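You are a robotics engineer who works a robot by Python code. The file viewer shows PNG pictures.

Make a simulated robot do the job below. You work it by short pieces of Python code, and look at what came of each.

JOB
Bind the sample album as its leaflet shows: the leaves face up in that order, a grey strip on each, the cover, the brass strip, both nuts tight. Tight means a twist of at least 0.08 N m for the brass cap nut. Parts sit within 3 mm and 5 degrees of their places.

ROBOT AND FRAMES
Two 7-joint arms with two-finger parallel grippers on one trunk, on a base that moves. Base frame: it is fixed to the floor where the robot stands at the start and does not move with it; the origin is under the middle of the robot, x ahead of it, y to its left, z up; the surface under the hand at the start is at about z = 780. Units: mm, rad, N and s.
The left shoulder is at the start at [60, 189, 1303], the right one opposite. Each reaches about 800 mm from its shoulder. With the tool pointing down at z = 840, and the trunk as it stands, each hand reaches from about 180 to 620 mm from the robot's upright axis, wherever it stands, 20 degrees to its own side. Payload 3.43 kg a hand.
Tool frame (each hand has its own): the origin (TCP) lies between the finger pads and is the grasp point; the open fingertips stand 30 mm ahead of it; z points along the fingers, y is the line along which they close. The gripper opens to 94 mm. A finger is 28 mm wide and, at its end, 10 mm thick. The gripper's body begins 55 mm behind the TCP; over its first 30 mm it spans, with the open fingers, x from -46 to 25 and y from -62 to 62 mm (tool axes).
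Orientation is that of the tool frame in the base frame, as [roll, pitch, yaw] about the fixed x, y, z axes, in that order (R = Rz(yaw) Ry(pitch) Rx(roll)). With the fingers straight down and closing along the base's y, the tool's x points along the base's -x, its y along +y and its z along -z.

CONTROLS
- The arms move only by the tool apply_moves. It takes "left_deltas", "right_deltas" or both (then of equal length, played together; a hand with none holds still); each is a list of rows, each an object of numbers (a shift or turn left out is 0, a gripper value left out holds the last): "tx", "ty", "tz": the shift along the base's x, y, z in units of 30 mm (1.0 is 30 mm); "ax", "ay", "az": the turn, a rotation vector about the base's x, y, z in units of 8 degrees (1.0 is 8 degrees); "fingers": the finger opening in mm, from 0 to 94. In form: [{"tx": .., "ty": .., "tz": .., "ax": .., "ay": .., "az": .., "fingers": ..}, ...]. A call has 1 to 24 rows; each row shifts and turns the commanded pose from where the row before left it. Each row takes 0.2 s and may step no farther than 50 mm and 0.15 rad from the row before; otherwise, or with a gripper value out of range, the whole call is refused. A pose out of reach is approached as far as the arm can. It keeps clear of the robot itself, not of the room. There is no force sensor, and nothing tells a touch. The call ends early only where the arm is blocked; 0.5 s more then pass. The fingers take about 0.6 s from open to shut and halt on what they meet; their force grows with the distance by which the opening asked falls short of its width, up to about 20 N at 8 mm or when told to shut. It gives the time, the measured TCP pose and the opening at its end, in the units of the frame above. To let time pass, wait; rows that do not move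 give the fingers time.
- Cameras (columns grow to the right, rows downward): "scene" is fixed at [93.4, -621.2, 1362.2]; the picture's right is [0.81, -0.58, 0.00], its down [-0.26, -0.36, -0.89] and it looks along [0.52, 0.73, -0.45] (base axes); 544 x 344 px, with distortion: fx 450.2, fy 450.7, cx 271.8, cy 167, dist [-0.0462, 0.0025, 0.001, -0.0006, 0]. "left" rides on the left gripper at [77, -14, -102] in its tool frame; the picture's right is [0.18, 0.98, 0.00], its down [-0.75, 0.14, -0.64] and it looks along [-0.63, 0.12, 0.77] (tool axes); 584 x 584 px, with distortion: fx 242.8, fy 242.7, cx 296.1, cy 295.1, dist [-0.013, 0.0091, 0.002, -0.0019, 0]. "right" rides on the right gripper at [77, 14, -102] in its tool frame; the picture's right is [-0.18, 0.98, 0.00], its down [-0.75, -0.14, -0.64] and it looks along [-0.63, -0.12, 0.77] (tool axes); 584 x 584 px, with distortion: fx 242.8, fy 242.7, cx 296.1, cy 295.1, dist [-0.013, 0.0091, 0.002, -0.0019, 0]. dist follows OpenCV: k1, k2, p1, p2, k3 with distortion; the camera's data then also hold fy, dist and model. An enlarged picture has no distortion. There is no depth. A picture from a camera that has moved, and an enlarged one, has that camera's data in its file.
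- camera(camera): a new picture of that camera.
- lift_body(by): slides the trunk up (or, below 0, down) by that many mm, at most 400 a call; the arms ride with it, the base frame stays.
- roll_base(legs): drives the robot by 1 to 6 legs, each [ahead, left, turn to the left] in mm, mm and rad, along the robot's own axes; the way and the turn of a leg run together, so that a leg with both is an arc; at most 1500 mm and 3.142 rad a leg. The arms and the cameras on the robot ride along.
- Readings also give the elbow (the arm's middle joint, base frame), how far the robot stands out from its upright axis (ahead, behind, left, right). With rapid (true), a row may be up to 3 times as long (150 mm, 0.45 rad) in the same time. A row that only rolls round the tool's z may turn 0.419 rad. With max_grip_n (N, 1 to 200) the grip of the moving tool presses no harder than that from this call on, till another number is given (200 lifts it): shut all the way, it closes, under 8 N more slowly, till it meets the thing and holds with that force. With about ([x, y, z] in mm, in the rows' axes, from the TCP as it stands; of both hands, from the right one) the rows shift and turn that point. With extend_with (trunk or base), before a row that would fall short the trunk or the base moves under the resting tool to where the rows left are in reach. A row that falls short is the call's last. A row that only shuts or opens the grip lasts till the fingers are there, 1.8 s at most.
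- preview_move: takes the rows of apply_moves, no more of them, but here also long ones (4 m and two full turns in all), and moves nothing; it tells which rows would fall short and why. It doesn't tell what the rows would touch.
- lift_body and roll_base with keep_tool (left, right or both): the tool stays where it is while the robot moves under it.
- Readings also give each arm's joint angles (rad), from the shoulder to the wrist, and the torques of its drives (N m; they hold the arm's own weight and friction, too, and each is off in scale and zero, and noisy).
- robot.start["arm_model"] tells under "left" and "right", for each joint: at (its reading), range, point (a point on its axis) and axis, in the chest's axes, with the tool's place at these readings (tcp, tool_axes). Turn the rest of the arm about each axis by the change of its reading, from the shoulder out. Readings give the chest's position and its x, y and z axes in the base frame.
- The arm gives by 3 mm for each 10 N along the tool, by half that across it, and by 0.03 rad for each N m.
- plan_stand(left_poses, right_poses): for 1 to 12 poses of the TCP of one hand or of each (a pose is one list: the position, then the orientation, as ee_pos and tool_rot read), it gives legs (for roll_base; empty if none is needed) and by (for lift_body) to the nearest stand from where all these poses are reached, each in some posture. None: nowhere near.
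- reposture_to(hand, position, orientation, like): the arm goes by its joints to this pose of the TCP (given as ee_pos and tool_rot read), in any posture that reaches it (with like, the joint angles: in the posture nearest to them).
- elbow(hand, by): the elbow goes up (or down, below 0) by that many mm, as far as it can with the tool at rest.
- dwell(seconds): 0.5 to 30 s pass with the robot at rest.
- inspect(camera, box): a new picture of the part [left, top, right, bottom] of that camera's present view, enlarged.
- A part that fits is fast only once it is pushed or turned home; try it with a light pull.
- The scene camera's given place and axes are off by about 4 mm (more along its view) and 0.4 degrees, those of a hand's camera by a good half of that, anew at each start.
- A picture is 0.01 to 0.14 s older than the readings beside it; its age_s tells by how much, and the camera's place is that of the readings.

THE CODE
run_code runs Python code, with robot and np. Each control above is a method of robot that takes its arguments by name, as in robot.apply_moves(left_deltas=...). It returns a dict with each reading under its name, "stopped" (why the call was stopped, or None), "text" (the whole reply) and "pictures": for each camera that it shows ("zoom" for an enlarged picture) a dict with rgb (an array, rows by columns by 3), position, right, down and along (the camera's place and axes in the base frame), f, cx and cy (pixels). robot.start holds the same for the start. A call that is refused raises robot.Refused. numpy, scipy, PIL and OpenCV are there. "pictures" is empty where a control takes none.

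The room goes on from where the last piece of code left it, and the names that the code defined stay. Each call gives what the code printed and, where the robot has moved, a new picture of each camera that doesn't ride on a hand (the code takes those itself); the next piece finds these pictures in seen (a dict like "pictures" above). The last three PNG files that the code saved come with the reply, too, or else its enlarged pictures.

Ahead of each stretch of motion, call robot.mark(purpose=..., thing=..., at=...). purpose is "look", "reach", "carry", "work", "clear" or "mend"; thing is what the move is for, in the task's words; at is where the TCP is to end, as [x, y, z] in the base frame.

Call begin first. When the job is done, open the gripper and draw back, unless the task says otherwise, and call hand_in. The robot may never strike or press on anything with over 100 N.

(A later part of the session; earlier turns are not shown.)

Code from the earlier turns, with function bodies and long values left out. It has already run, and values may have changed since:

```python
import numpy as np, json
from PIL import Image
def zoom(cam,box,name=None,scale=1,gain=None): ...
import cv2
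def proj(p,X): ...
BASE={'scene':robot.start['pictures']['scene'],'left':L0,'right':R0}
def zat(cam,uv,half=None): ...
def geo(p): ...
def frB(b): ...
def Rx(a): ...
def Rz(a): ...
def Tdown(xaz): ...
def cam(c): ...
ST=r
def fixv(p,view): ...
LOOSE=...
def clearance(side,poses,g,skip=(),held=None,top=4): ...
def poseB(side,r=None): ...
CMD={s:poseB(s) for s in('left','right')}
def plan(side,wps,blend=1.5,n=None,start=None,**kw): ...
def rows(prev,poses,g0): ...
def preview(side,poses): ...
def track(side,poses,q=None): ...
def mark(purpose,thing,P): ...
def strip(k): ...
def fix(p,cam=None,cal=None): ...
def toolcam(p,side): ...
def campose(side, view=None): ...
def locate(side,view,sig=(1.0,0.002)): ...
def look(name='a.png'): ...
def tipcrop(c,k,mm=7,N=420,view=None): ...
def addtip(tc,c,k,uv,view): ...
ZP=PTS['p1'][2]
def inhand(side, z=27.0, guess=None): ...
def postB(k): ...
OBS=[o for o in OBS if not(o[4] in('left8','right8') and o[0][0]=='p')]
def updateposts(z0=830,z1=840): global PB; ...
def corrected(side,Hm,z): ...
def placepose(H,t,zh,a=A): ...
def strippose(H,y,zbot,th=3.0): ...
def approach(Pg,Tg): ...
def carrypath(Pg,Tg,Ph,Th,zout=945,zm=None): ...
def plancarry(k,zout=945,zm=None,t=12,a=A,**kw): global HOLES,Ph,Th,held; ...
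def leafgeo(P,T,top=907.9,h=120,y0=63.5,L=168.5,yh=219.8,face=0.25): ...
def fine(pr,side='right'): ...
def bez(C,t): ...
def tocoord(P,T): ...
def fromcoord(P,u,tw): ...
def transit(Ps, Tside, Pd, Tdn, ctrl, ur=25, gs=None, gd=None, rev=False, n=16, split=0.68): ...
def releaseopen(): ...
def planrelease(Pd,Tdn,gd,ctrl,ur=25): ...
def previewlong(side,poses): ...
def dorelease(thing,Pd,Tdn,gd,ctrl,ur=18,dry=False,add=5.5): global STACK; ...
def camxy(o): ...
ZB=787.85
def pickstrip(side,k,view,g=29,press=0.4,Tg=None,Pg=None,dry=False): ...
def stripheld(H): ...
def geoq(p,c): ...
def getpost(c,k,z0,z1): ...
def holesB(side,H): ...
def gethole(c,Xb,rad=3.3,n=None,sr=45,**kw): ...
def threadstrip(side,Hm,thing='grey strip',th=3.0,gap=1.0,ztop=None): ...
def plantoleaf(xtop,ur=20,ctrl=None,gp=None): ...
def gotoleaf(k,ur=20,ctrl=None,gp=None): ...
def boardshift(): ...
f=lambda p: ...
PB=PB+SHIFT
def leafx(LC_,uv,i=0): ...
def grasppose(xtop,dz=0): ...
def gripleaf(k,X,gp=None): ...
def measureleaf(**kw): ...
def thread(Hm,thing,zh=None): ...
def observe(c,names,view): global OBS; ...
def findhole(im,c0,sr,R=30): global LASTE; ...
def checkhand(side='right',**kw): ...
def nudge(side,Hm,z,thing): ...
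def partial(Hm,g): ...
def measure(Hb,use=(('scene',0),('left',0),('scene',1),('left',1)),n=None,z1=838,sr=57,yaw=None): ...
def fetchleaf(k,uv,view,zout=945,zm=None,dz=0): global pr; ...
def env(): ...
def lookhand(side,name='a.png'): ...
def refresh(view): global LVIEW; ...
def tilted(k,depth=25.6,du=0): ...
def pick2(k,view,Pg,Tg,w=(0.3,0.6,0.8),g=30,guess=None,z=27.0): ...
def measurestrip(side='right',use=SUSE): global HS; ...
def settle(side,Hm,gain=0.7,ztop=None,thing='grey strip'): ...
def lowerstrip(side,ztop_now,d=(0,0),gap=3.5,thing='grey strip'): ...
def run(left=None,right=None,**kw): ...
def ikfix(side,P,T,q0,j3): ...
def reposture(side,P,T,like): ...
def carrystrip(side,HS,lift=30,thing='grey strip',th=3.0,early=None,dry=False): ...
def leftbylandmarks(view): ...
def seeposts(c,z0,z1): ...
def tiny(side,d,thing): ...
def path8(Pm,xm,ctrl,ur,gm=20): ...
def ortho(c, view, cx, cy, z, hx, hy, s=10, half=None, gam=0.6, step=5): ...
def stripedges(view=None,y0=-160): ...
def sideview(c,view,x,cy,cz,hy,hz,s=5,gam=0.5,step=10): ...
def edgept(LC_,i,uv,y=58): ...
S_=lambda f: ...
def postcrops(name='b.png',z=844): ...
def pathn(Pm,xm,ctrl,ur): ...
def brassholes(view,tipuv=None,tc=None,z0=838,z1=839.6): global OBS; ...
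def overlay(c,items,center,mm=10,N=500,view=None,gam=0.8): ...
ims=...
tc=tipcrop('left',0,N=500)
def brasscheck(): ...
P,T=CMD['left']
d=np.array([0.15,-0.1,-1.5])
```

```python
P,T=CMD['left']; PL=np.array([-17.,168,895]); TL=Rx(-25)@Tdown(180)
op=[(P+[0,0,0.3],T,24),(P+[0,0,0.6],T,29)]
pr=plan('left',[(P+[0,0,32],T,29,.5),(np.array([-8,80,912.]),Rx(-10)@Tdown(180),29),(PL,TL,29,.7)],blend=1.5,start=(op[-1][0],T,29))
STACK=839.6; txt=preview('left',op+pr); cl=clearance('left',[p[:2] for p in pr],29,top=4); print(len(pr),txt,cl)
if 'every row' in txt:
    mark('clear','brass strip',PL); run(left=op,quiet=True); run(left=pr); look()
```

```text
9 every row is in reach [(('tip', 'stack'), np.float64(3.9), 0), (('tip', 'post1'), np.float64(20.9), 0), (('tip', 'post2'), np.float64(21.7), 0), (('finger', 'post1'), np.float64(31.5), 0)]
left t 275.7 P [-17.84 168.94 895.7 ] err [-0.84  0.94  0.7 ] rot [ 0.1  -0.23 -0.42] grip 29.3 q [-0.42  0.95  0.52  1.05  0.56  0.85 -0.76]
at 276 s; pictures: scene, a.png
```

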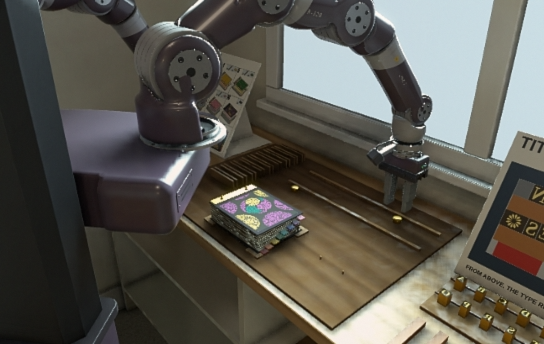

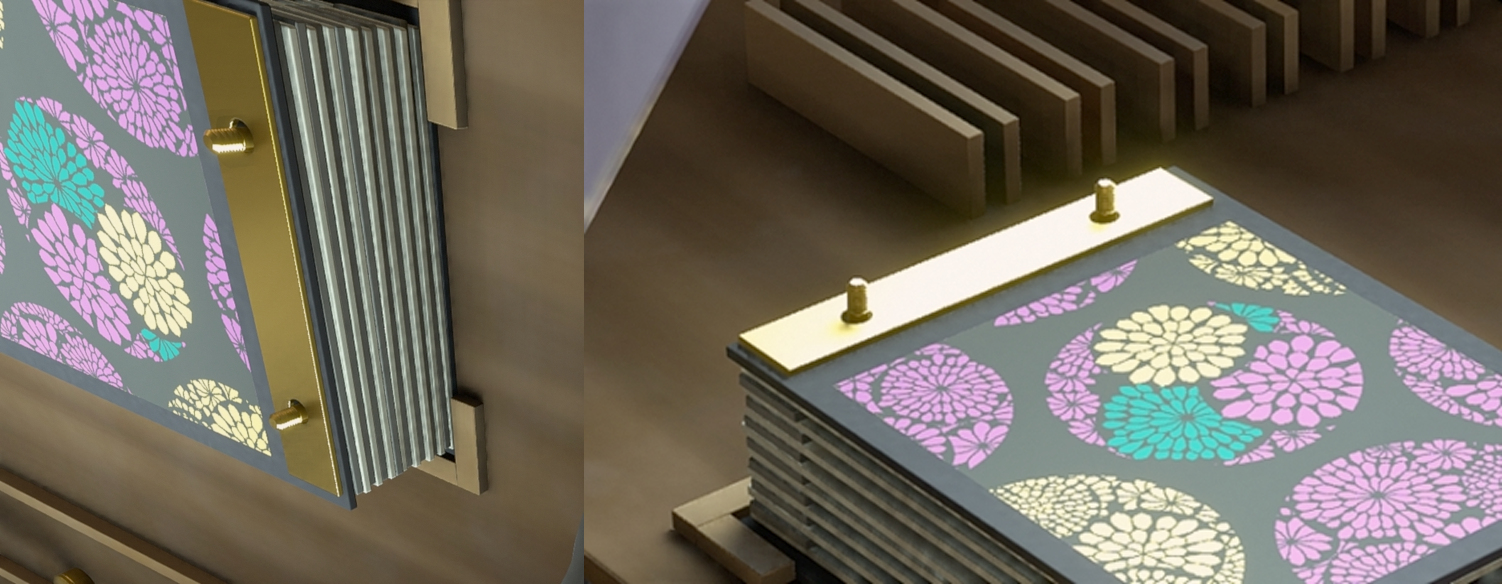

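```python
cam('right'); cam('scene'); print(campose('right')[0],poseB('right')[0],CMD['right'][0],ST['chest position'])
C=np.array([257.,-275.5,0])
def nutov(c,C,zb,zt,r_=10,mm=16,N=560,gam=0.7,view=None): return overlay(c,[(np.r_[C[:2],zb],r_,(255,0,0)),(np.r_[C[:2],zt],r_,(0,80,255))],np.r_[C[:2],(zb+zt)/2],mm=mm,N=N,gam=gam,view=view)
Image.fromarray(np.hstack([nutov('right',C,ZB,ZB+11),nutov('scene',C,ZB,ZB+11)])).save('a.png')
i1,r1,xs,ys=ortho('right',None,260,-275,795.85,28,28); Image.fromarray(i1).save('b.png')
```

```text
[ 255.21 -273.17  858.86] [ 255.56 -273.55  858.2 ] [ 257.  -275.5  862. ] [180.0, 53.4, 1207.4]
at 276 s; pictures: a.png, b.png
```

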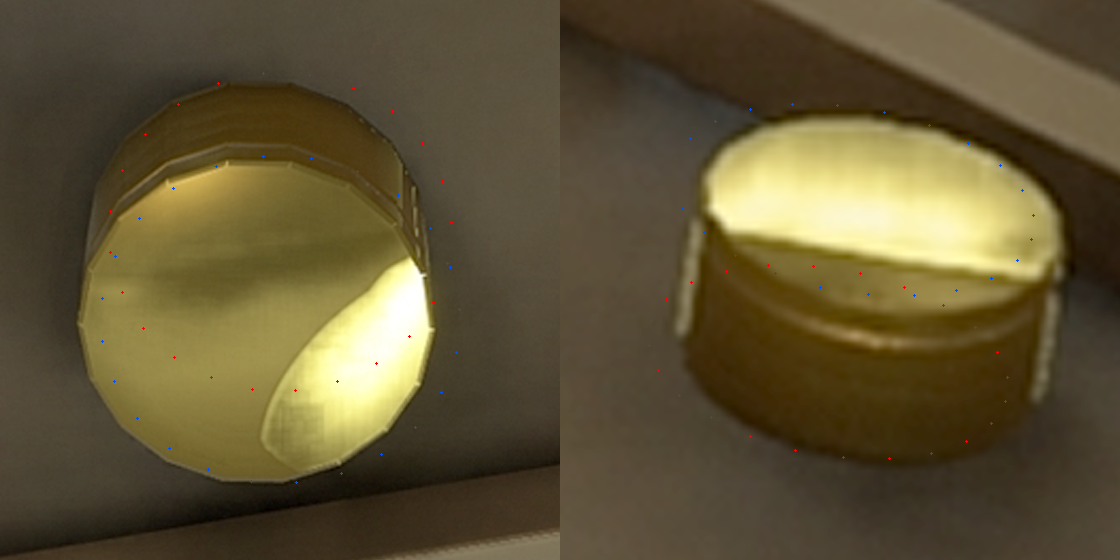

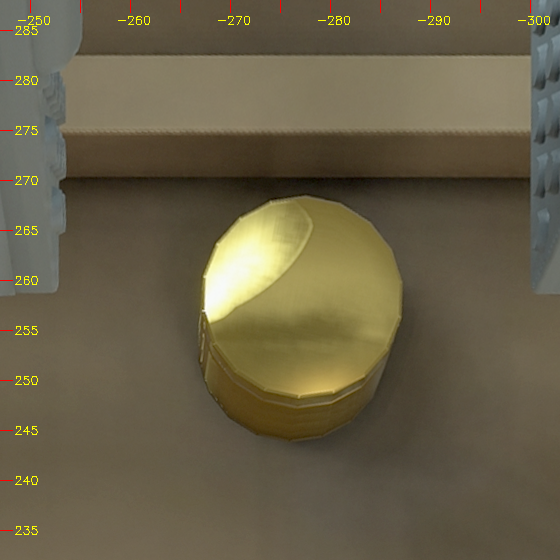

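```python
Pv,Tv=campose('right'); P,T=CMD['right']; CMD['right']=(P+(Pv-P)*np.array([0.7,0.7,0.9]),T)
LOOSE.pop('nut2'); Pg=np.array([257.3,-276.95,ZB+33.2])
pr=plan('right',[(Pg+[0,0,14],T,32,.33),(Pg,T,32,.2)],blend=1.3); print(len(pr),preview('right',pr),clearance('right',[p[:2] for p in pr],32,top=3))
mark('reach','cap nut',Pg); run(right=pr)
def nuttop(side,ztool,guess=(0,0),name=None,R=10.0):
    # centre of the nut's top face in the tool frame, taking its plane at tool z = ztool
    t=toolcam(BASE[side],side); p=zat(side,proj(t,[guess[0],guess[1],ztool])); q=toolcam(p,side); s=18; h=16
    xs=guess[0]+h-np.arange(2*h*s)/s; ys=guess[1]-h+np.arange(2*h*s)/s; XX,YY=np.meshgrid(xs,ys,indexing='ij')
    uv=proj(q,np.stack([XX,YY,ztool+0*XX],-1)).astype(np.float32); im=cv2.remap(p['rgb'],uv[...,0],uv[...,1],cv2.INTER_CUBIC)
    im=(255*(im/255.)**0.65).astype(np.uint8); c=int(h*s)
    for a in np.linspace(0,6.283,48,endpoint=False): cv2.circle(im,(int(round(c+R*s*np.cos(a))),int(round(c+R*s*np.sin(a)))),1,(255,0,0),-1)
    cv2.drawMarker(im,(c,c),(255,0,0),0,10)
    return im
cam('right'); Pv,Tv=campose('right'); print(Pv); Image.fromarray(nuttop('right',Pv[2]-798.2)).save('a.png')
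```

```text
5 every row is in reach [(('tip', 'board'), np.float64(3.2), 4), (('tip', 'rail2'), np.float64(4.7), 3), (('finger', 'rail2'), np.float64(24.7), 4)]
right t 277.2 P [ 259.23 -277.31  822.  ] err [ 1.93 -0.36  0.95] rot [-0.15  0.11 -0.02] grip 31.7 q [ 0.96  1.09  0.65  0.75 -0.    0.66 -0.21]
[ 257.93 -276.48  820.9 ]
at 277 s; pictures: scene, a.png
```

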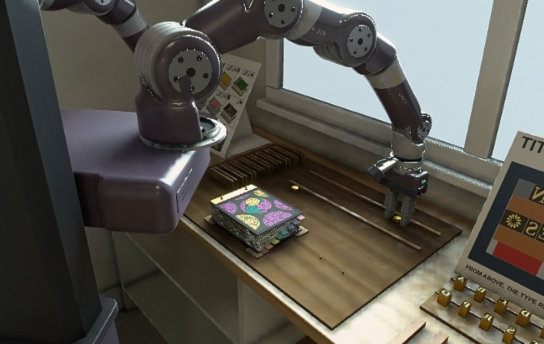

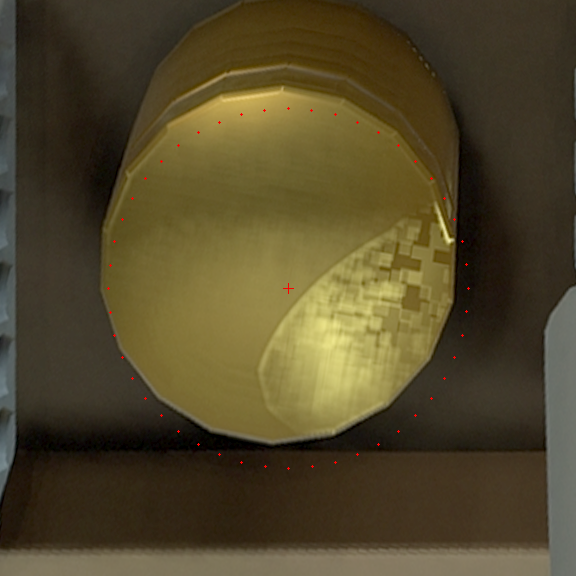

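```python
P,T=CMD['right']; P1=P+[-0.85,-0.3,0]; mark('reach','cap nut',P1)
run(right=[(P1,T,32),(P1,T,0),(P1,T,0)],max_grip_n=12)
cam('right'); Pv,Tv=campose('right'); print(Pv, poseB('right')[0]); Image.fromarray(nuttop('right',22.7)).save('a.png')
zoom('scene',[380,200,416,223],'b.png',1.5,0.7)
```

```text
right t 278.3 P [ 256.69 -276.57  821.2 ] err [0.24 0.68 0.15] rot [-0.15  0.17 -0.02] grip 19.4 q [ 0.96  1.08  0.65  0.75 -0.    0.66 -0.21]
[ 256.99 -278.64  821.98] [ 256.69 -276.57  821.2 ]
at 278 s; pictures: scene, a.png, b.png
```

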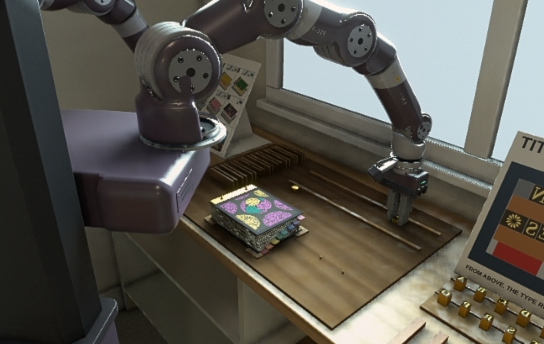

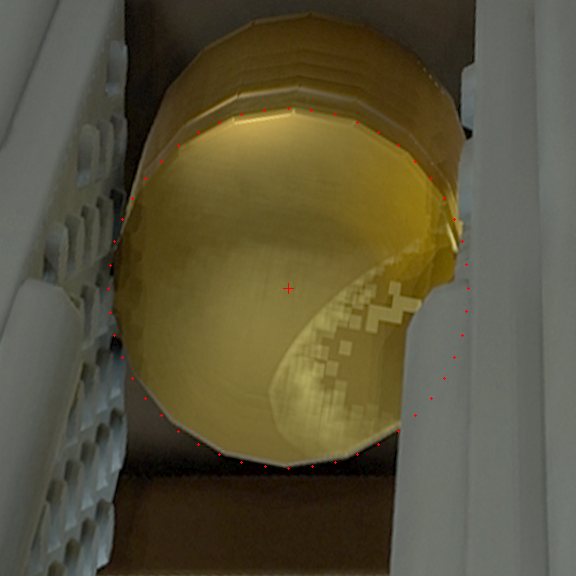

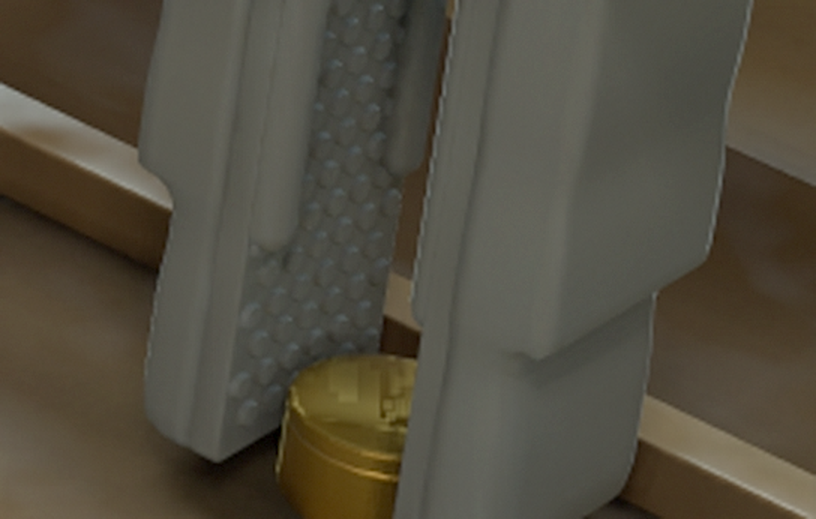

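```python
P,T=CMD['right']; NZ=33.0
nutheld=np.array([[10*np.cos(a),10*np.sin(a),z] for a in np.arange(0,6.28,0.4) for z in(22.7,33)])
LOOSE['lefthand']=((-130,30),(128,300),(865,1200))
def nutcarry(k,x0,x1=360,hov=5):
    P,T=CMD['right']; Pn=PB[k]+[0,0,ZP+hov+NZ]; d=Pn-P
    wp=[(P+[0,0,24],T,None,.4),(np.r_[(P+0.3*d)[:2],Pn[2]+8],Tdown(x0+(x1-x0)*0.3)),(np.r_[(P+0.6*d)[:2],Pn[2]+18],Tdown(x0+(x1-x0)*0.66)),(np.r_[(P+0.88*d)[:2],Pn[2]+14],Tdown(x1-(x1-x0)*0.03)),(Pn+[0,0,5],Tdown(x1),None,.7),(Pn,Tdown(x1),None,.2)]
    return plan('right',wp,blend=1.5),Pn
pr,Pn=nutcarry(0,180); print(len(pr),preview('right',pr) if len(pr)<=24 else previewlong('right',pr)); print(clearance('right',fine(pr)[3:],19.4,held=nutheld,top=5))
tr=track('right',pr); print(np.round(tr[::3,:7],2))
for k in(0,1):
    Pd=PB[k]+[0,0,839.7+NZ]; turn=[(Pd,Tdown(360-a),0) for a in range(0,301,25)]
    ps=pr[2::3]+[pr[-1]]+turn; print(k,len(ps),robot.preview_move(right_deltas=rows(CMD['right'],ps[-24:],0))['text']); print(clearance('right',[p[:2] for p in turn],19.4,top=3))
```

```text
28 every row is in reach
[(('held', 'post1'), np.float64(6.8), 52), (('tip', 'post1'), np.float64(9.5), 52), (('held', 'stack'), np.float64(13.1), 52), (('held', 'rail2'), np.float64(15.6), 0), (('tip', 'rail2'), np.float64(15.6), 0)]
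[[ 0.95  1.31  0.05  1.24 -0.    0.54 -0.21]
 [ 0.92  1.16  0.08  1.44 -0.    0.46 -0.41]
 [ 0.85  1.    0.14  1.65 -0.    0.34 -0.75]
 [ 0.77  0.87  0.22  1.81 -0.01  0.25 -1.07]
 [ 0.69  0.72  0.41  1.82 -0.01  0.19 -1.39]
 [ 0.59  0.59  0.57  1.84 -0.01  0.14 -1.69]
 [ 0.47  0.56  0.59  1.93 -0.03  0.06 -1.96]
 [ 0.33  0.52  0.65  1.98 -1.08  0.   -1.16]
 [ 0.15  0.4   0.83  1.91 -1.19  0.   -1.25]
 [-0.02  0.35  0.98  1.81 -1.17  0.   -1.21]]
0 23 every row is in reach
[(('tip', 'stack'), np.float64(3.1), 0), (('tip', 'post1'), np.float64(5.2), 9), (('cam', 'lefthand'), np.float64(14.8), 10)]
1 23 every row is in reach
[(('tip', 'stack'), np.float64(3.1), 0), (('tip', 'post2'), np.float64(5.2), 5), (('cam', 'lefthand'), np.float64(14.9), 10)]
at 278 s; pictures: scene
```

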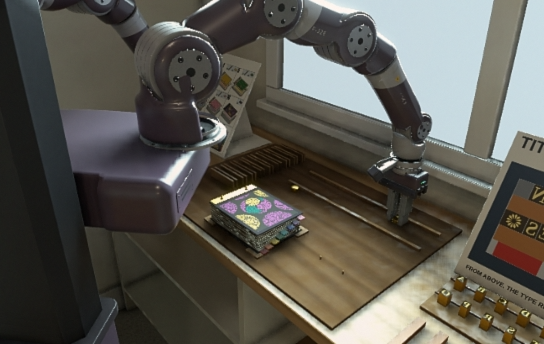

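```python
cam('left'); cam('scene')
tcl=[tipcrop('left',k) for k in(0,1)]; tcs=[tipcrop('scene',k) for k in(0,1)]
Image.fromarray(np.vstack([np.hstack([t[0] for t in tcl]),np.hstack([t[0] for t in tcs])])).save('c.png')
LEFT0=[geo(t[1][0]) for t in tcl]
mark('carry','cap nut',Pn); run(right=pr)
cam('right'); cam('left'); cam('scene')
tcr=tipcrop('right',1); Image.fromarray(np.hstack([tcr[0],cv2.resize(nuttop('right',22.7),(420,420)),cv2.resize((255*(BASE['right']['rgb']/255.)**0.7).astype(np.uint8),(420,420))])).save('a.png')
print(campose('right')[0],CMD['right'][0])
Cn=PB[0]
Image.fromarray(np.hstack([nutov(c,Cn,ZP+5,ZP+15.3,mm=24,N=600) for c in('left','scene')])).save('b.png')
```

```text
right t 284.9 P [-34.21  -0.78 886.6 ] err [0.88 1.27 0.9 ] rot [0.15 0.06 0.11] grip 19.4 q [-0.01  0.2   1.17  1.7   0.03  0.08 -2.42]
[-34.36  -0.11 887.99] [-35.08  -2.05 885.7 ]
at 285 s; pictures: scene, c.png, a.png, b.png
```

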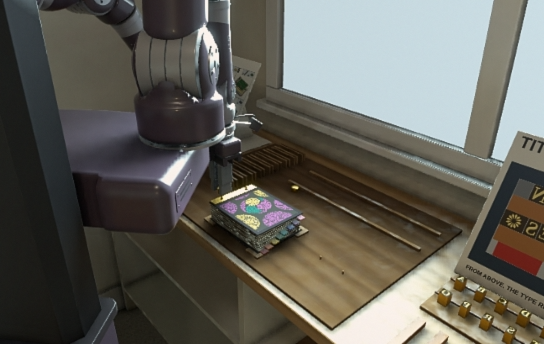

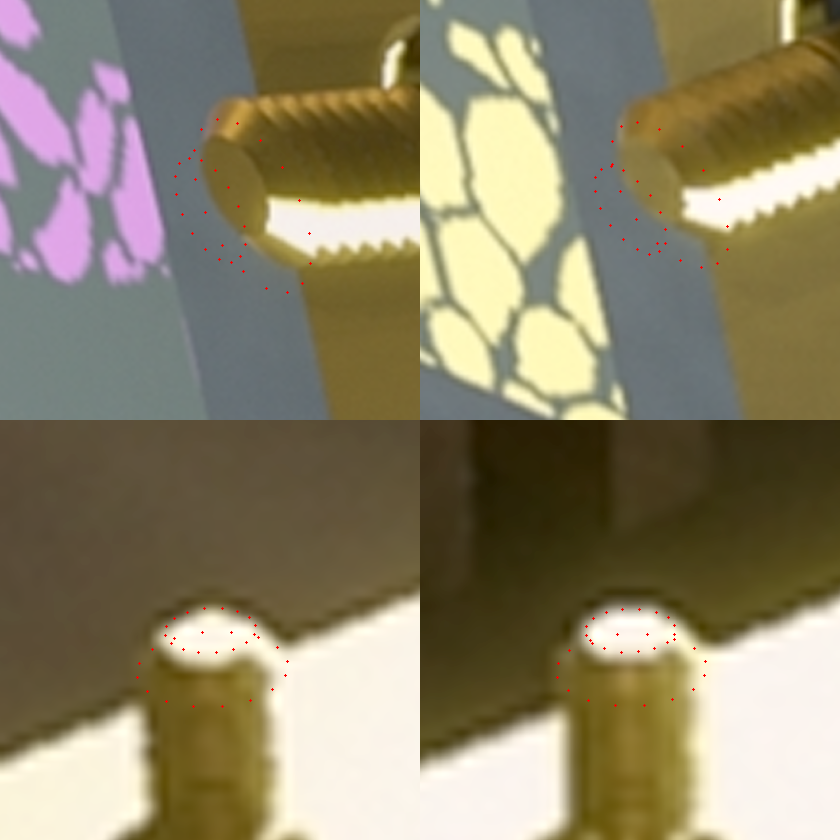

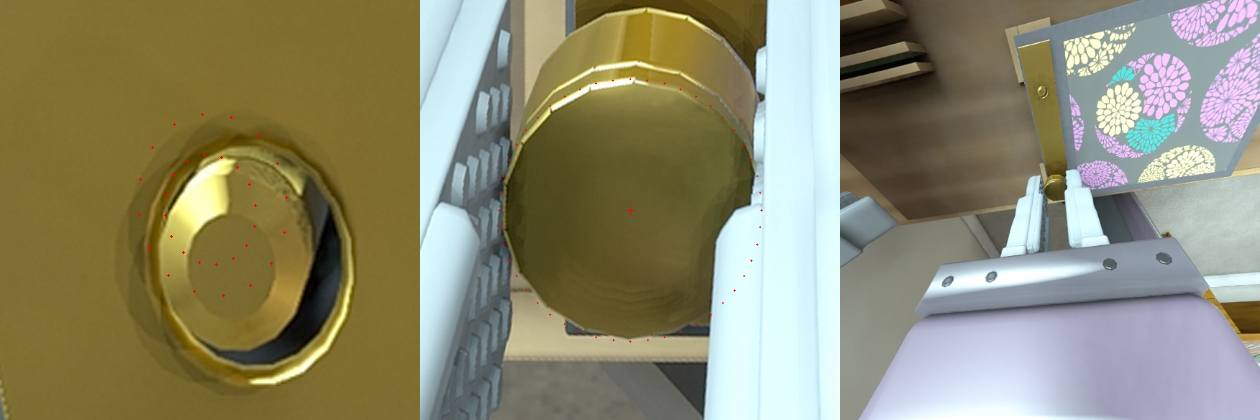

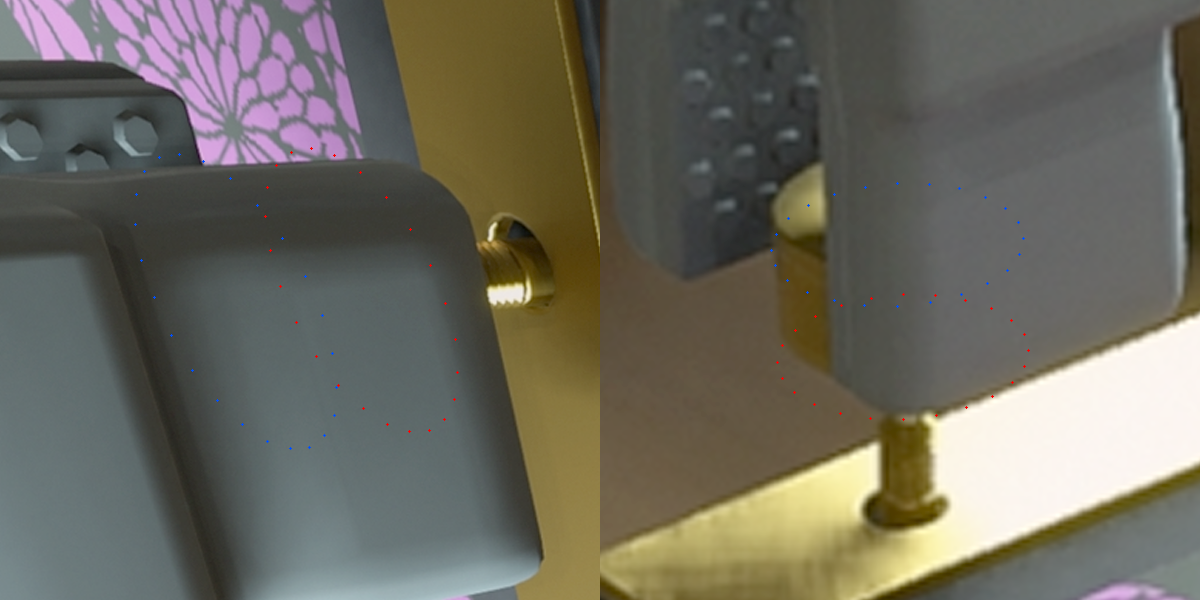

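```python
def nutpos(view,tc,k,uv,kk,NT=(0.1,0)):
    global OBS
    OBS=[o for o in OBS if o[4]!=view]; addtip(tc,'right',k,uv,view); P,T=locate('right',view,sig=(1.5,0.001))
    X=P+T@np.array([NT[0],NT[1],NZ]); print('nut bottom',X,'off',(X-PB[kk])[:2],'scene lateral',(X-PB[kk])[:2]@np.array([-0.83,0.56])); return X
X=nutpos('right35',tcr,1,(230,265),0)
Image.fromarray(np.hstack([nutov(c,X,X[2],X[2]+10.3,mm=24,N=600,view='right35' if c=='right' else None) for c in('right','scene')])).save('b.png')
```

```text
right35 n 1 cost 0.6 TCP [-32.78   0.21 887.85] corr [-0.6  -1.22 -0.86] [ 0. -0. -0.] vs cmd [2.31 2.25 2.16] [ 0.03  0.16 -0.02]
nut bottom [-32.77   0.22 854.85] off [2.31 2.27] scene lateral -0.6491202337469913
at 285 s; pictures: b.png
```

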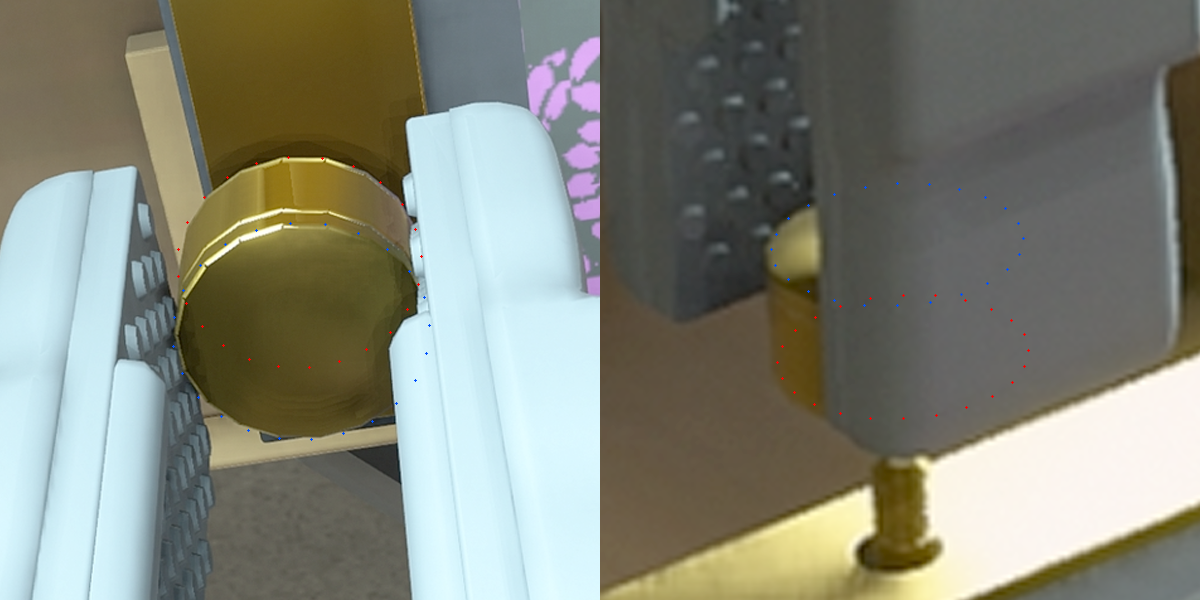

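```python
P,T=CMD['right']; d=np.array([-2.0,-2.2,0])
pr=plan('right',[(P+d+[0,0,-1.5],T,None,.1),(P+d+[0,0,-4.5],T,None,.08)],blend=0.6); mark('carry','cap nut',pr[-1][0]); run(right=pr)
cam('right'); cam('scene'); tcr=tipcrop('right',1); Image.fromarray(np.hstack([tcr[0],nutov('scene',PB[0],849.8,860.1,mm=17,N=420)])).save('a.png')
```

```text
right t 286.3 P [-36.65  -4.37 884.5 ] err [ 0.44 -0.12  3.3 ] rot [0.15 0.06 0.06] grip 19.4 q [-0.01  0.21  1.18  1.69  0.03  0.06 -2.41]
at 286 s; pictures: scene, a.png
```

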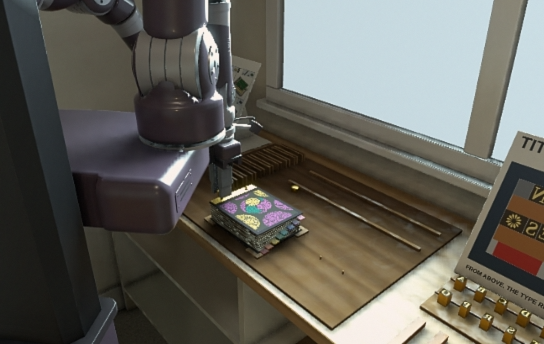

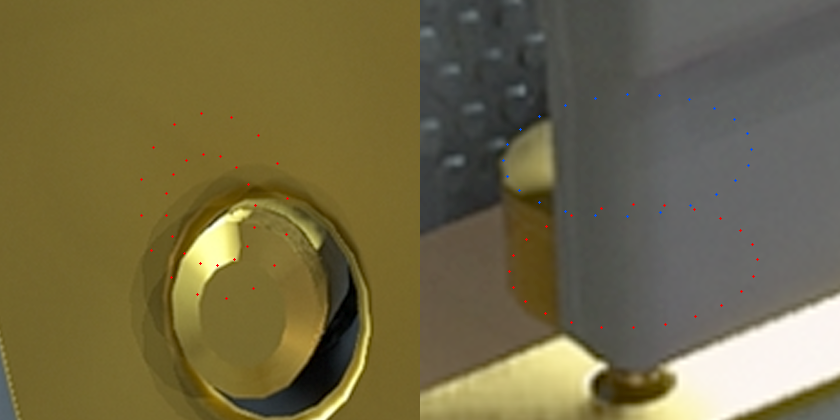

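```python
X=nutpos('right36',tcr,1,(243,315),0)
# the left camera: the near finger's side edges against the model
cam('left'); tl=tipcrop('left',1); Image.fromarray(tl[0]).save('a.png'); print(ST['right_joint torques'])
P_,T_=campose('right','right36')
b=fix(BASE['left'],'left'); p=zat('left',proj(b,frB(PB[0]+[0,10,858]))); q=fix(p); im=(255*(p['rgb']/255.)**0.7).astype(np.uint8)
for x in(-14,14):
    for y in(-19.7,-9.7,9.7):
        for z in range(10,31,2):
            u=proj(q,frB(P_+T_@np.array([x,y,z]))); cv2.circle(im,(int(round(u[0])),int(round(u[1]))),1,(255,0,0),-1)
for z in np.arange(839.7,847.8,1):
    u=proj(q,frB(PB[0]+[0,0,z])); cv2.circle(im,(int(round(u[0])),int(round(u[1]))),1,(0,0,255),-1)
Image.fromarray(im).resize((1168,1168),Image.BICUBIC).save('b.png')
```

```text
right36 n 1 cost 1.8 TCP [-35.63  -2.98 882.87] corr [-0.92 -2.33 -1.59] [ 0.01 -0.   -0.  ] vs cmd [1.45 1.27 1.67] [0.08 0.21 0.07]
nut bottom [-35.65  -2.93 849.87] off [-0.57 -0.89] scene lateral -0.027613399660406837
[-0.79, -9.79, -5.51, -1.81, 0.18, -0.05, 0.0]
at 286 s; pictures: a.png, b.png
```

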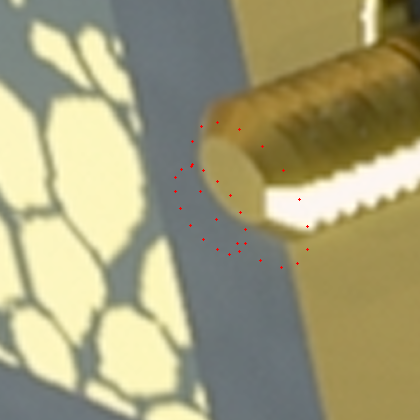

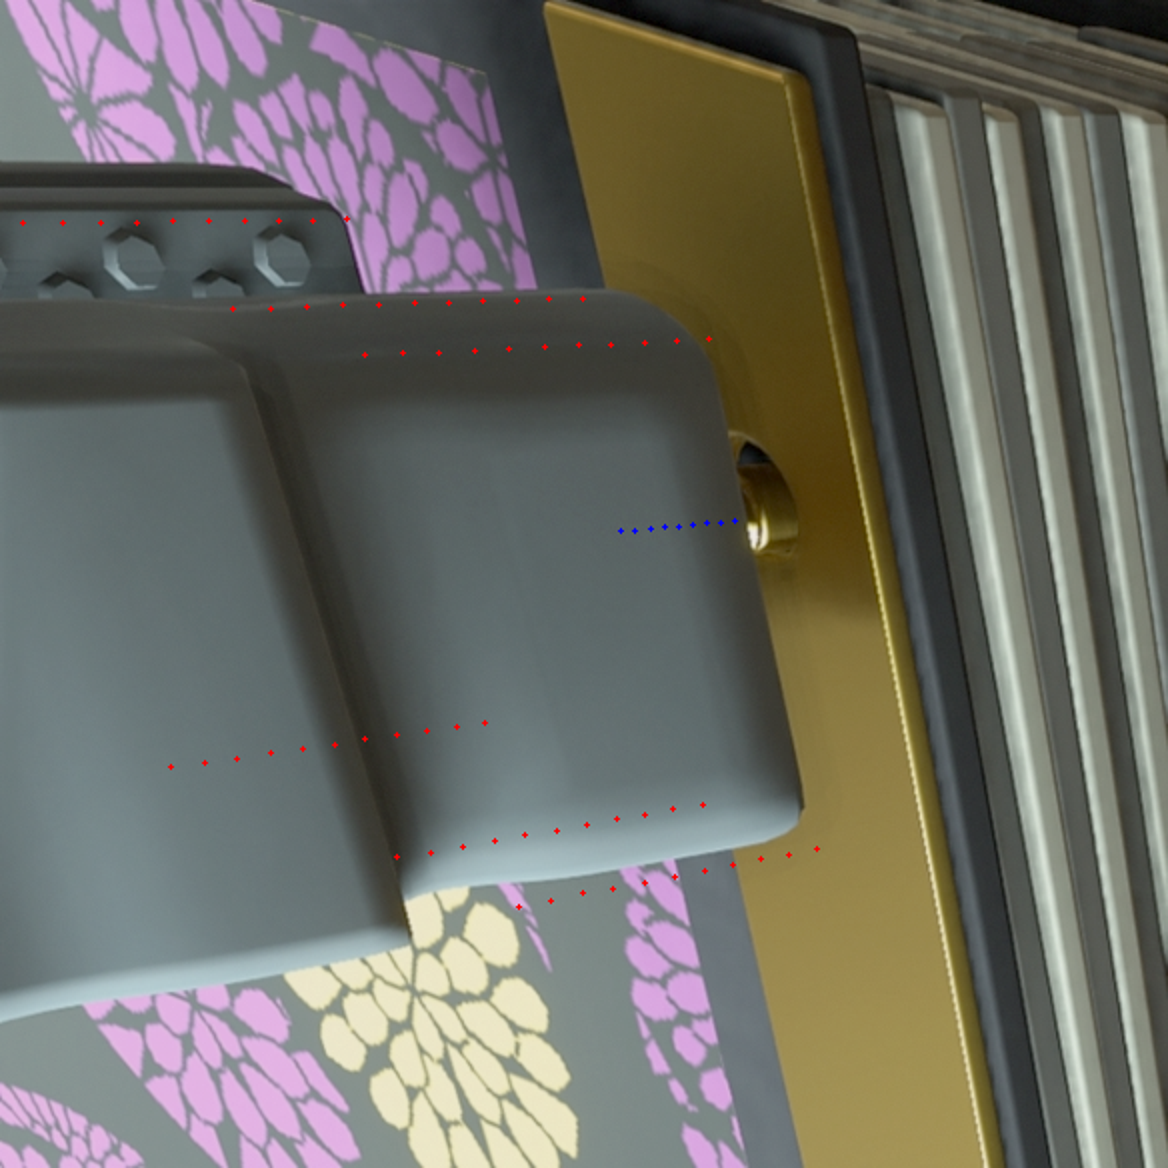

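```python
P,T=CMD['right']; d=np.array([0.25,0.55,0])
pr=[(P+d+[0,0,-0.8],T,0),(P+d+[0,0,-2.6],T,0),(P+d+[0,0,-4.6],T,0)]; mark('carry','cap nut',pr[-1][0]); run(right=pr); print(ST['right_joint torques'])
cam('right'); cam('scene'); tcr=tipcrop('right',1); Image.fromarray(np.hstack([tcr[0],nutov('scene',PB[0],845.3,855.6,mm=17,N=420),cv2.resize(nuttop('right',22.7),(420,420))])).save('a.png')
```

```text
right t 287.2 P [-35.79  -2.74 878.5 ] err [1.04 0.95 1.9 ] rot [0.15 0.06 0.06] grip 19.4 q [-0.01  0.23  1.19  1.68  0.03  0.05 -2.41]
[-0.38, -10.8, -5.27, -1.8, 0.22, -0.03, 0.02]
at 287 s; pictures: scene, a.png
```

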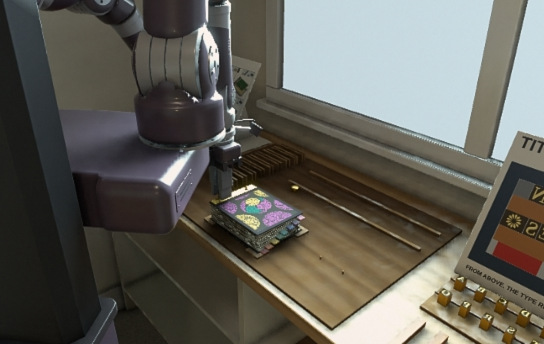

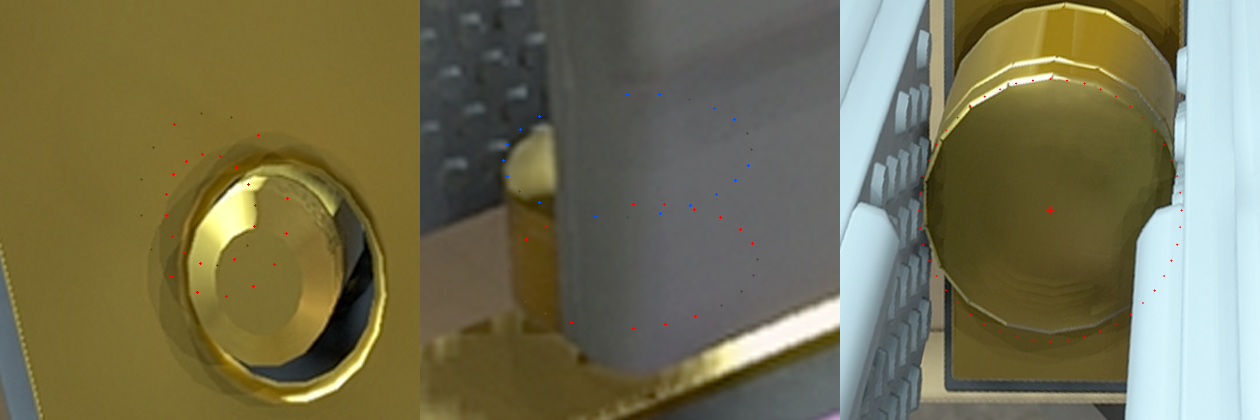

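```python
X=nutpos('right37',tcr,1,(259,280),0)
Image.fromarray(np.hstack([nuttop('right',22.7),nuttop('right',33.0)])).save('a.png')
zoom('scene',[208,180,238,199],'b.png',2,0.7)
print([robot.camera(camera='scene').get('right_joint torques') for i in range(3)])
```

```text
right37 n 1 cost 1.2 TCP [-35.07  -2.15 877.74] corr [-1.5  -1.5  -1.15] [ 0.01 -0.   -0.  ] vs cmd [1.76 1.54 1.14] [0.06 0.19 0.04]
nut bottom [-35.08  -2.12 844.74] off [ 0.01 -0.07] scene lateral -0.04601892223171618
[None, None, None]
at 287 s; pictures: a.png, b.png
```

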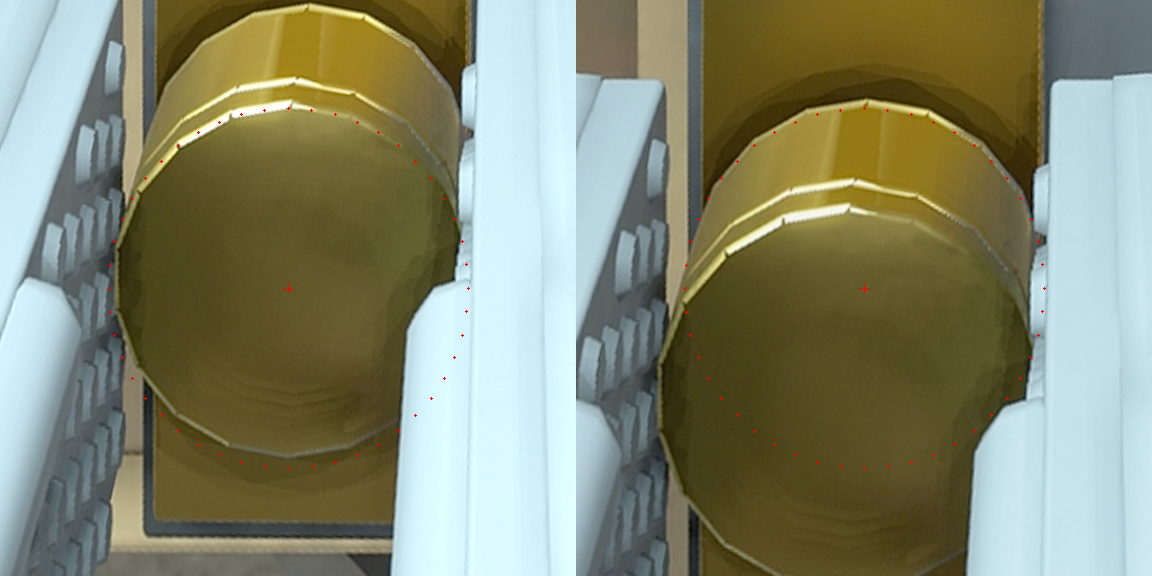

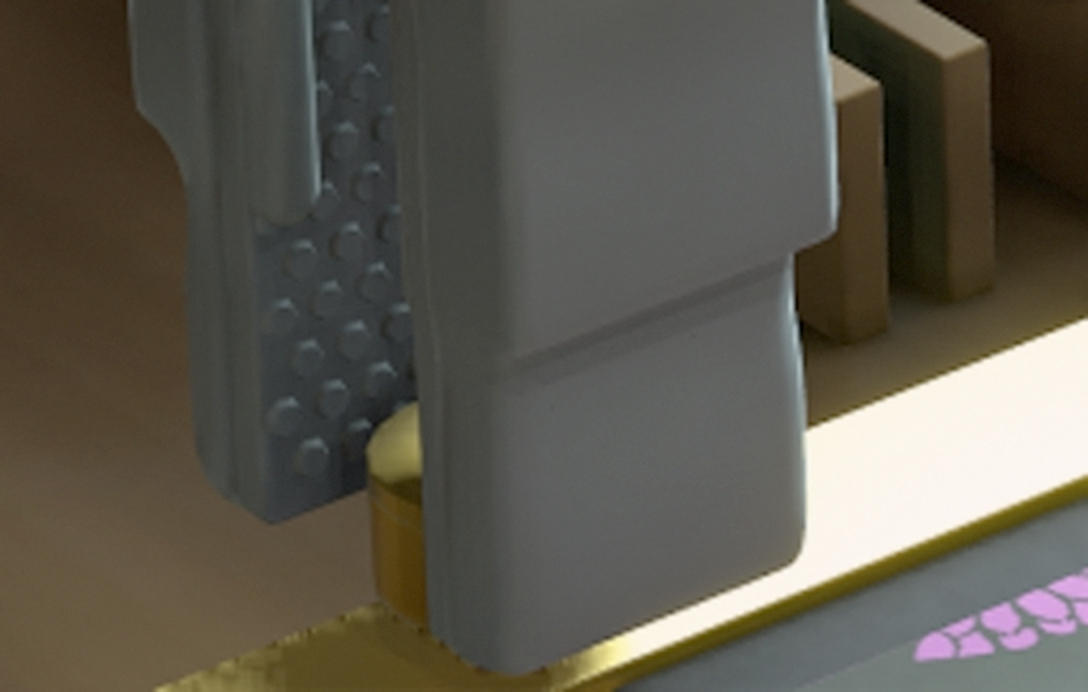

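```python
P,T=CMD['right']
pr=[(P+[0,0,-1.3],T,0),(P+[0,0,-2.8],T,0)]; mark('carry','cap nut',pr[-1][0]); run(right=pr); print(ST['right_joint torques'])
cam('right'); cam('scene'); tcr=tipcrop('right',1); Image.fromarray(np.hstack([tcr[0],nutov('scene',PB[0],842,852.3,mm=17,N=420),cv2.resize(nuttop('right',22.7),(420,420))])).save('a.png'); print(campose('right')[0])
```

```text
right t 288.1 P [-35.72  -4.15 876.3 ] err [ 1.11 -0.46  2.5 ] rot [ 0.21  0.06 -0.06] grip 19.4 q [-0.01  0.23  1.2   1.67  0.05  0.05 -2.44]
[0.24, -8.59, -3.99, -0.98, 0.24, -0.01, 0.13]
[-35.74  -3.01 877.76]
at 288 s; pictures: scene, a.png
```

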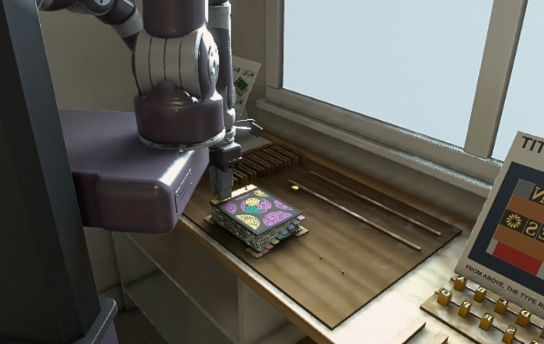

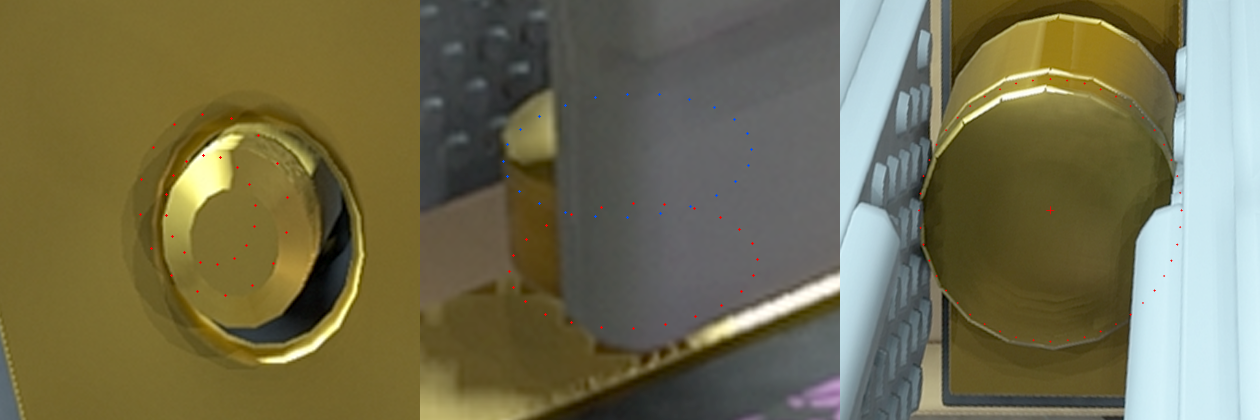

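```python
def xazof(T): return np.degrees(np.arctan2(T[1,0],T[0,0]))
def rollrows(deg,dz=0,g=0,step=22,dxy=(0,0),start=None,ease=True):
    P,T=start or CMD['right']; n=int(np.ceil(abs(deg)/step+(1 if ease else 0))); w=np.ones(n)
    if ease and n>2: w[0]=w[-1]=0.5
    f=np.cumsum(w)/w.sum(); return [(P+x*np.array([dxy[0],dxy[1],dz]),Rz(-deg*x)@T,g) for x in f]
pr=rollrows(127); print(len(pr),preview('right',pr))
mark('work','cap nut',pr[-1][0]); r=run(right=pr); print(ST['right_joint torques'])
def nutlook(k,zb,name='a.png'):
    cam('right'); cam('scene'); cam('left')
    Image.fromarray(np.hstack([nutov('scene',PB[k],zb,zb+10.3,mm=17,N=480),nutov('left',PB[k],zb,zb+10.3,mm=17,N=480),cv2.resize(nuttop('right',22.7),(480,480))])).save(name)
nutlook(0,844.9)
```

```text
7 every row is in reach
right t 290.1 P [-36.3  -3.9 877.1] err [ 0.53 -0.2   3.3 ] rot [-0.02 -0.03  0.09] grip 18.9 q [-0.02  0.32  1.09  1.73  1.06 -0.   -1.23]
[0.12, -8.42, -4.82, -1.03, 0.33, -0.28, 0.03]
at 290 s; pictures: scene, a.png
```

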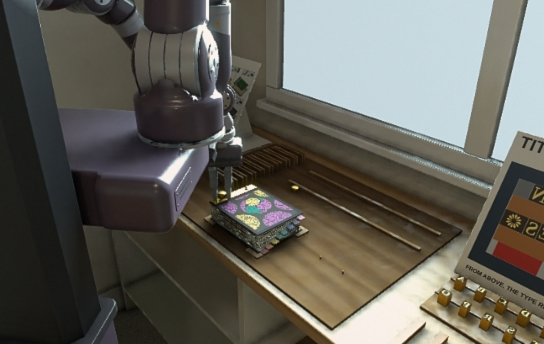

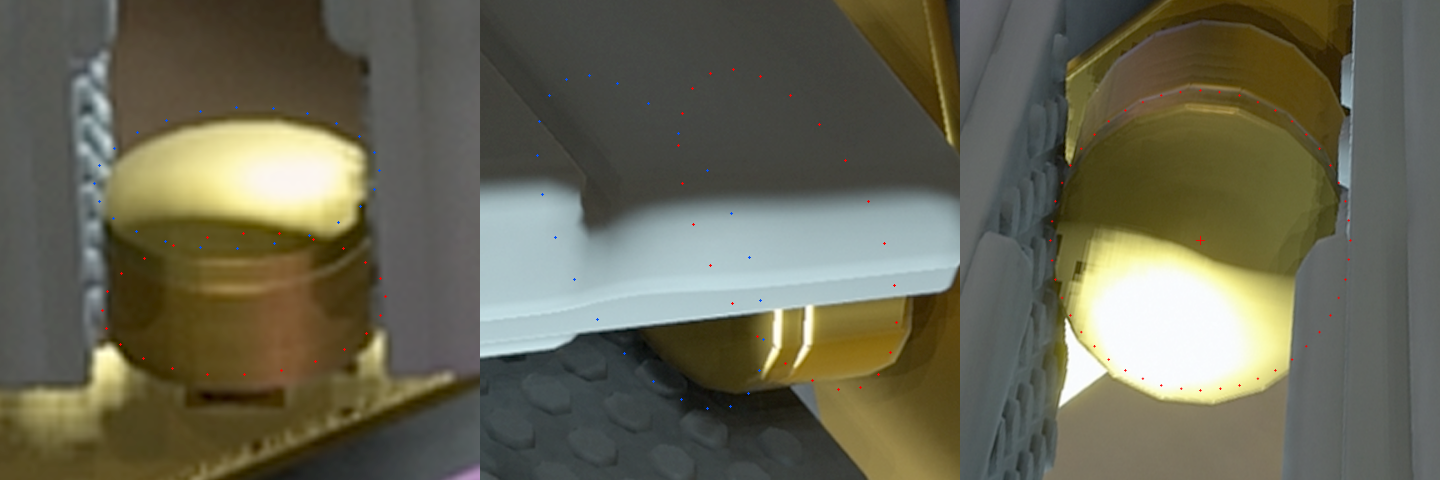

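```python
print(ST["right joints allow a turn about the tool's z of"])
pr=rollrows(180,dz=-0.8); print(len(pr),preview('right',pr))
r=run(right=pr); print(ST['right_joint torques'],ST["right joints allow a turn about the tool's z of"]); nutlook(0,843.0)
```

```text
[5.934, -5.585]
10 every row is in reach
right t 292.5 P [-36.12  -3.01 875.2 ] err [0.72 0.68 2.2 ] rot [ 0.04  0.44 -0.06] grip 18.9 q [-0.01  0.35  1.05  1.76  2.48  0.01  0.49]
[0.03, -10.63, -5.26, -1.26, 0.3, -0.16, 0.09] [2.793, -6.283]
at 292 s; pictures: scene, a.png
```

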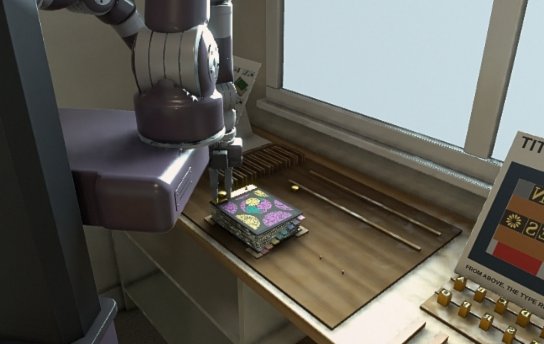

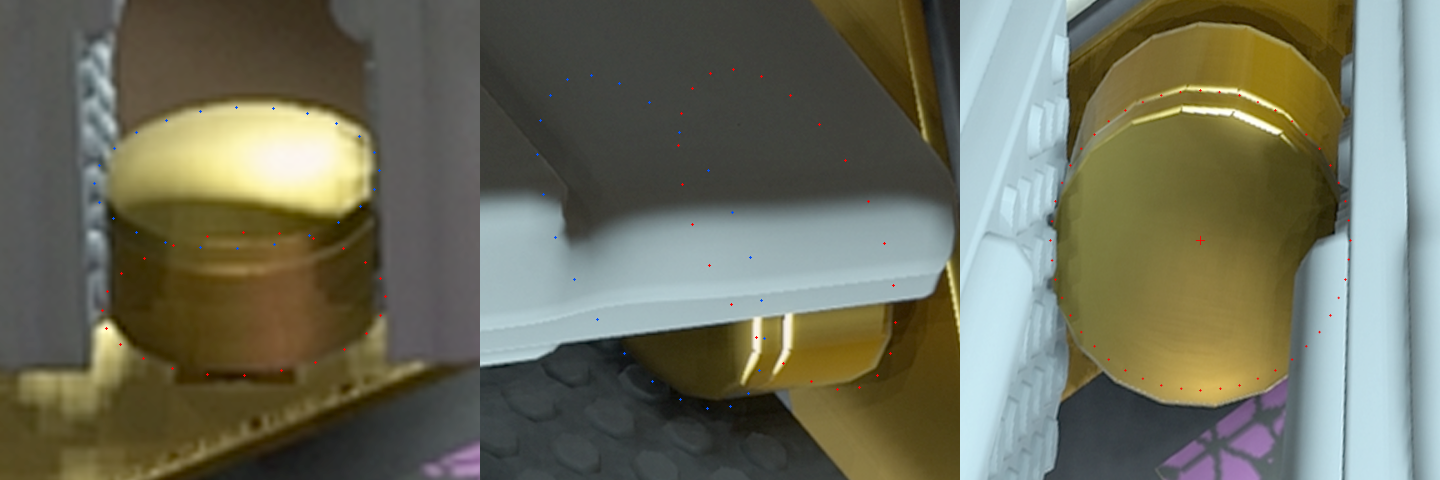

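```python
def grab():
    # fixed enlarged views of the near post
    return zoom('scene',[208,183,238,202])['rgb']
G0=grab()
pr=rollrows(150,dz=-0.4); print(len(pr),preview('right',pr))
r=run(right=pr); print(ST['right_joint torques'],ST["right joints allow a turn about the tool's z of"]); nutlook(0,843.0)
```

```text
8 every row is in reach
right t 294.4 P [-35.19  -3.8  873.8 ] err [ 1.65 -0.11  1.2 ] rot [-0.12 -0.02 -0.17] grip 18.8 q [-0.01  0.3   1.12  1.71  2.88 -0.01  2.71]
[-0.46, -9.66, -5.19, -0.98, 0.32, 0.0, 0.04] [0.175, -6.283]
at 294 s; pictures: scene, a.png
```

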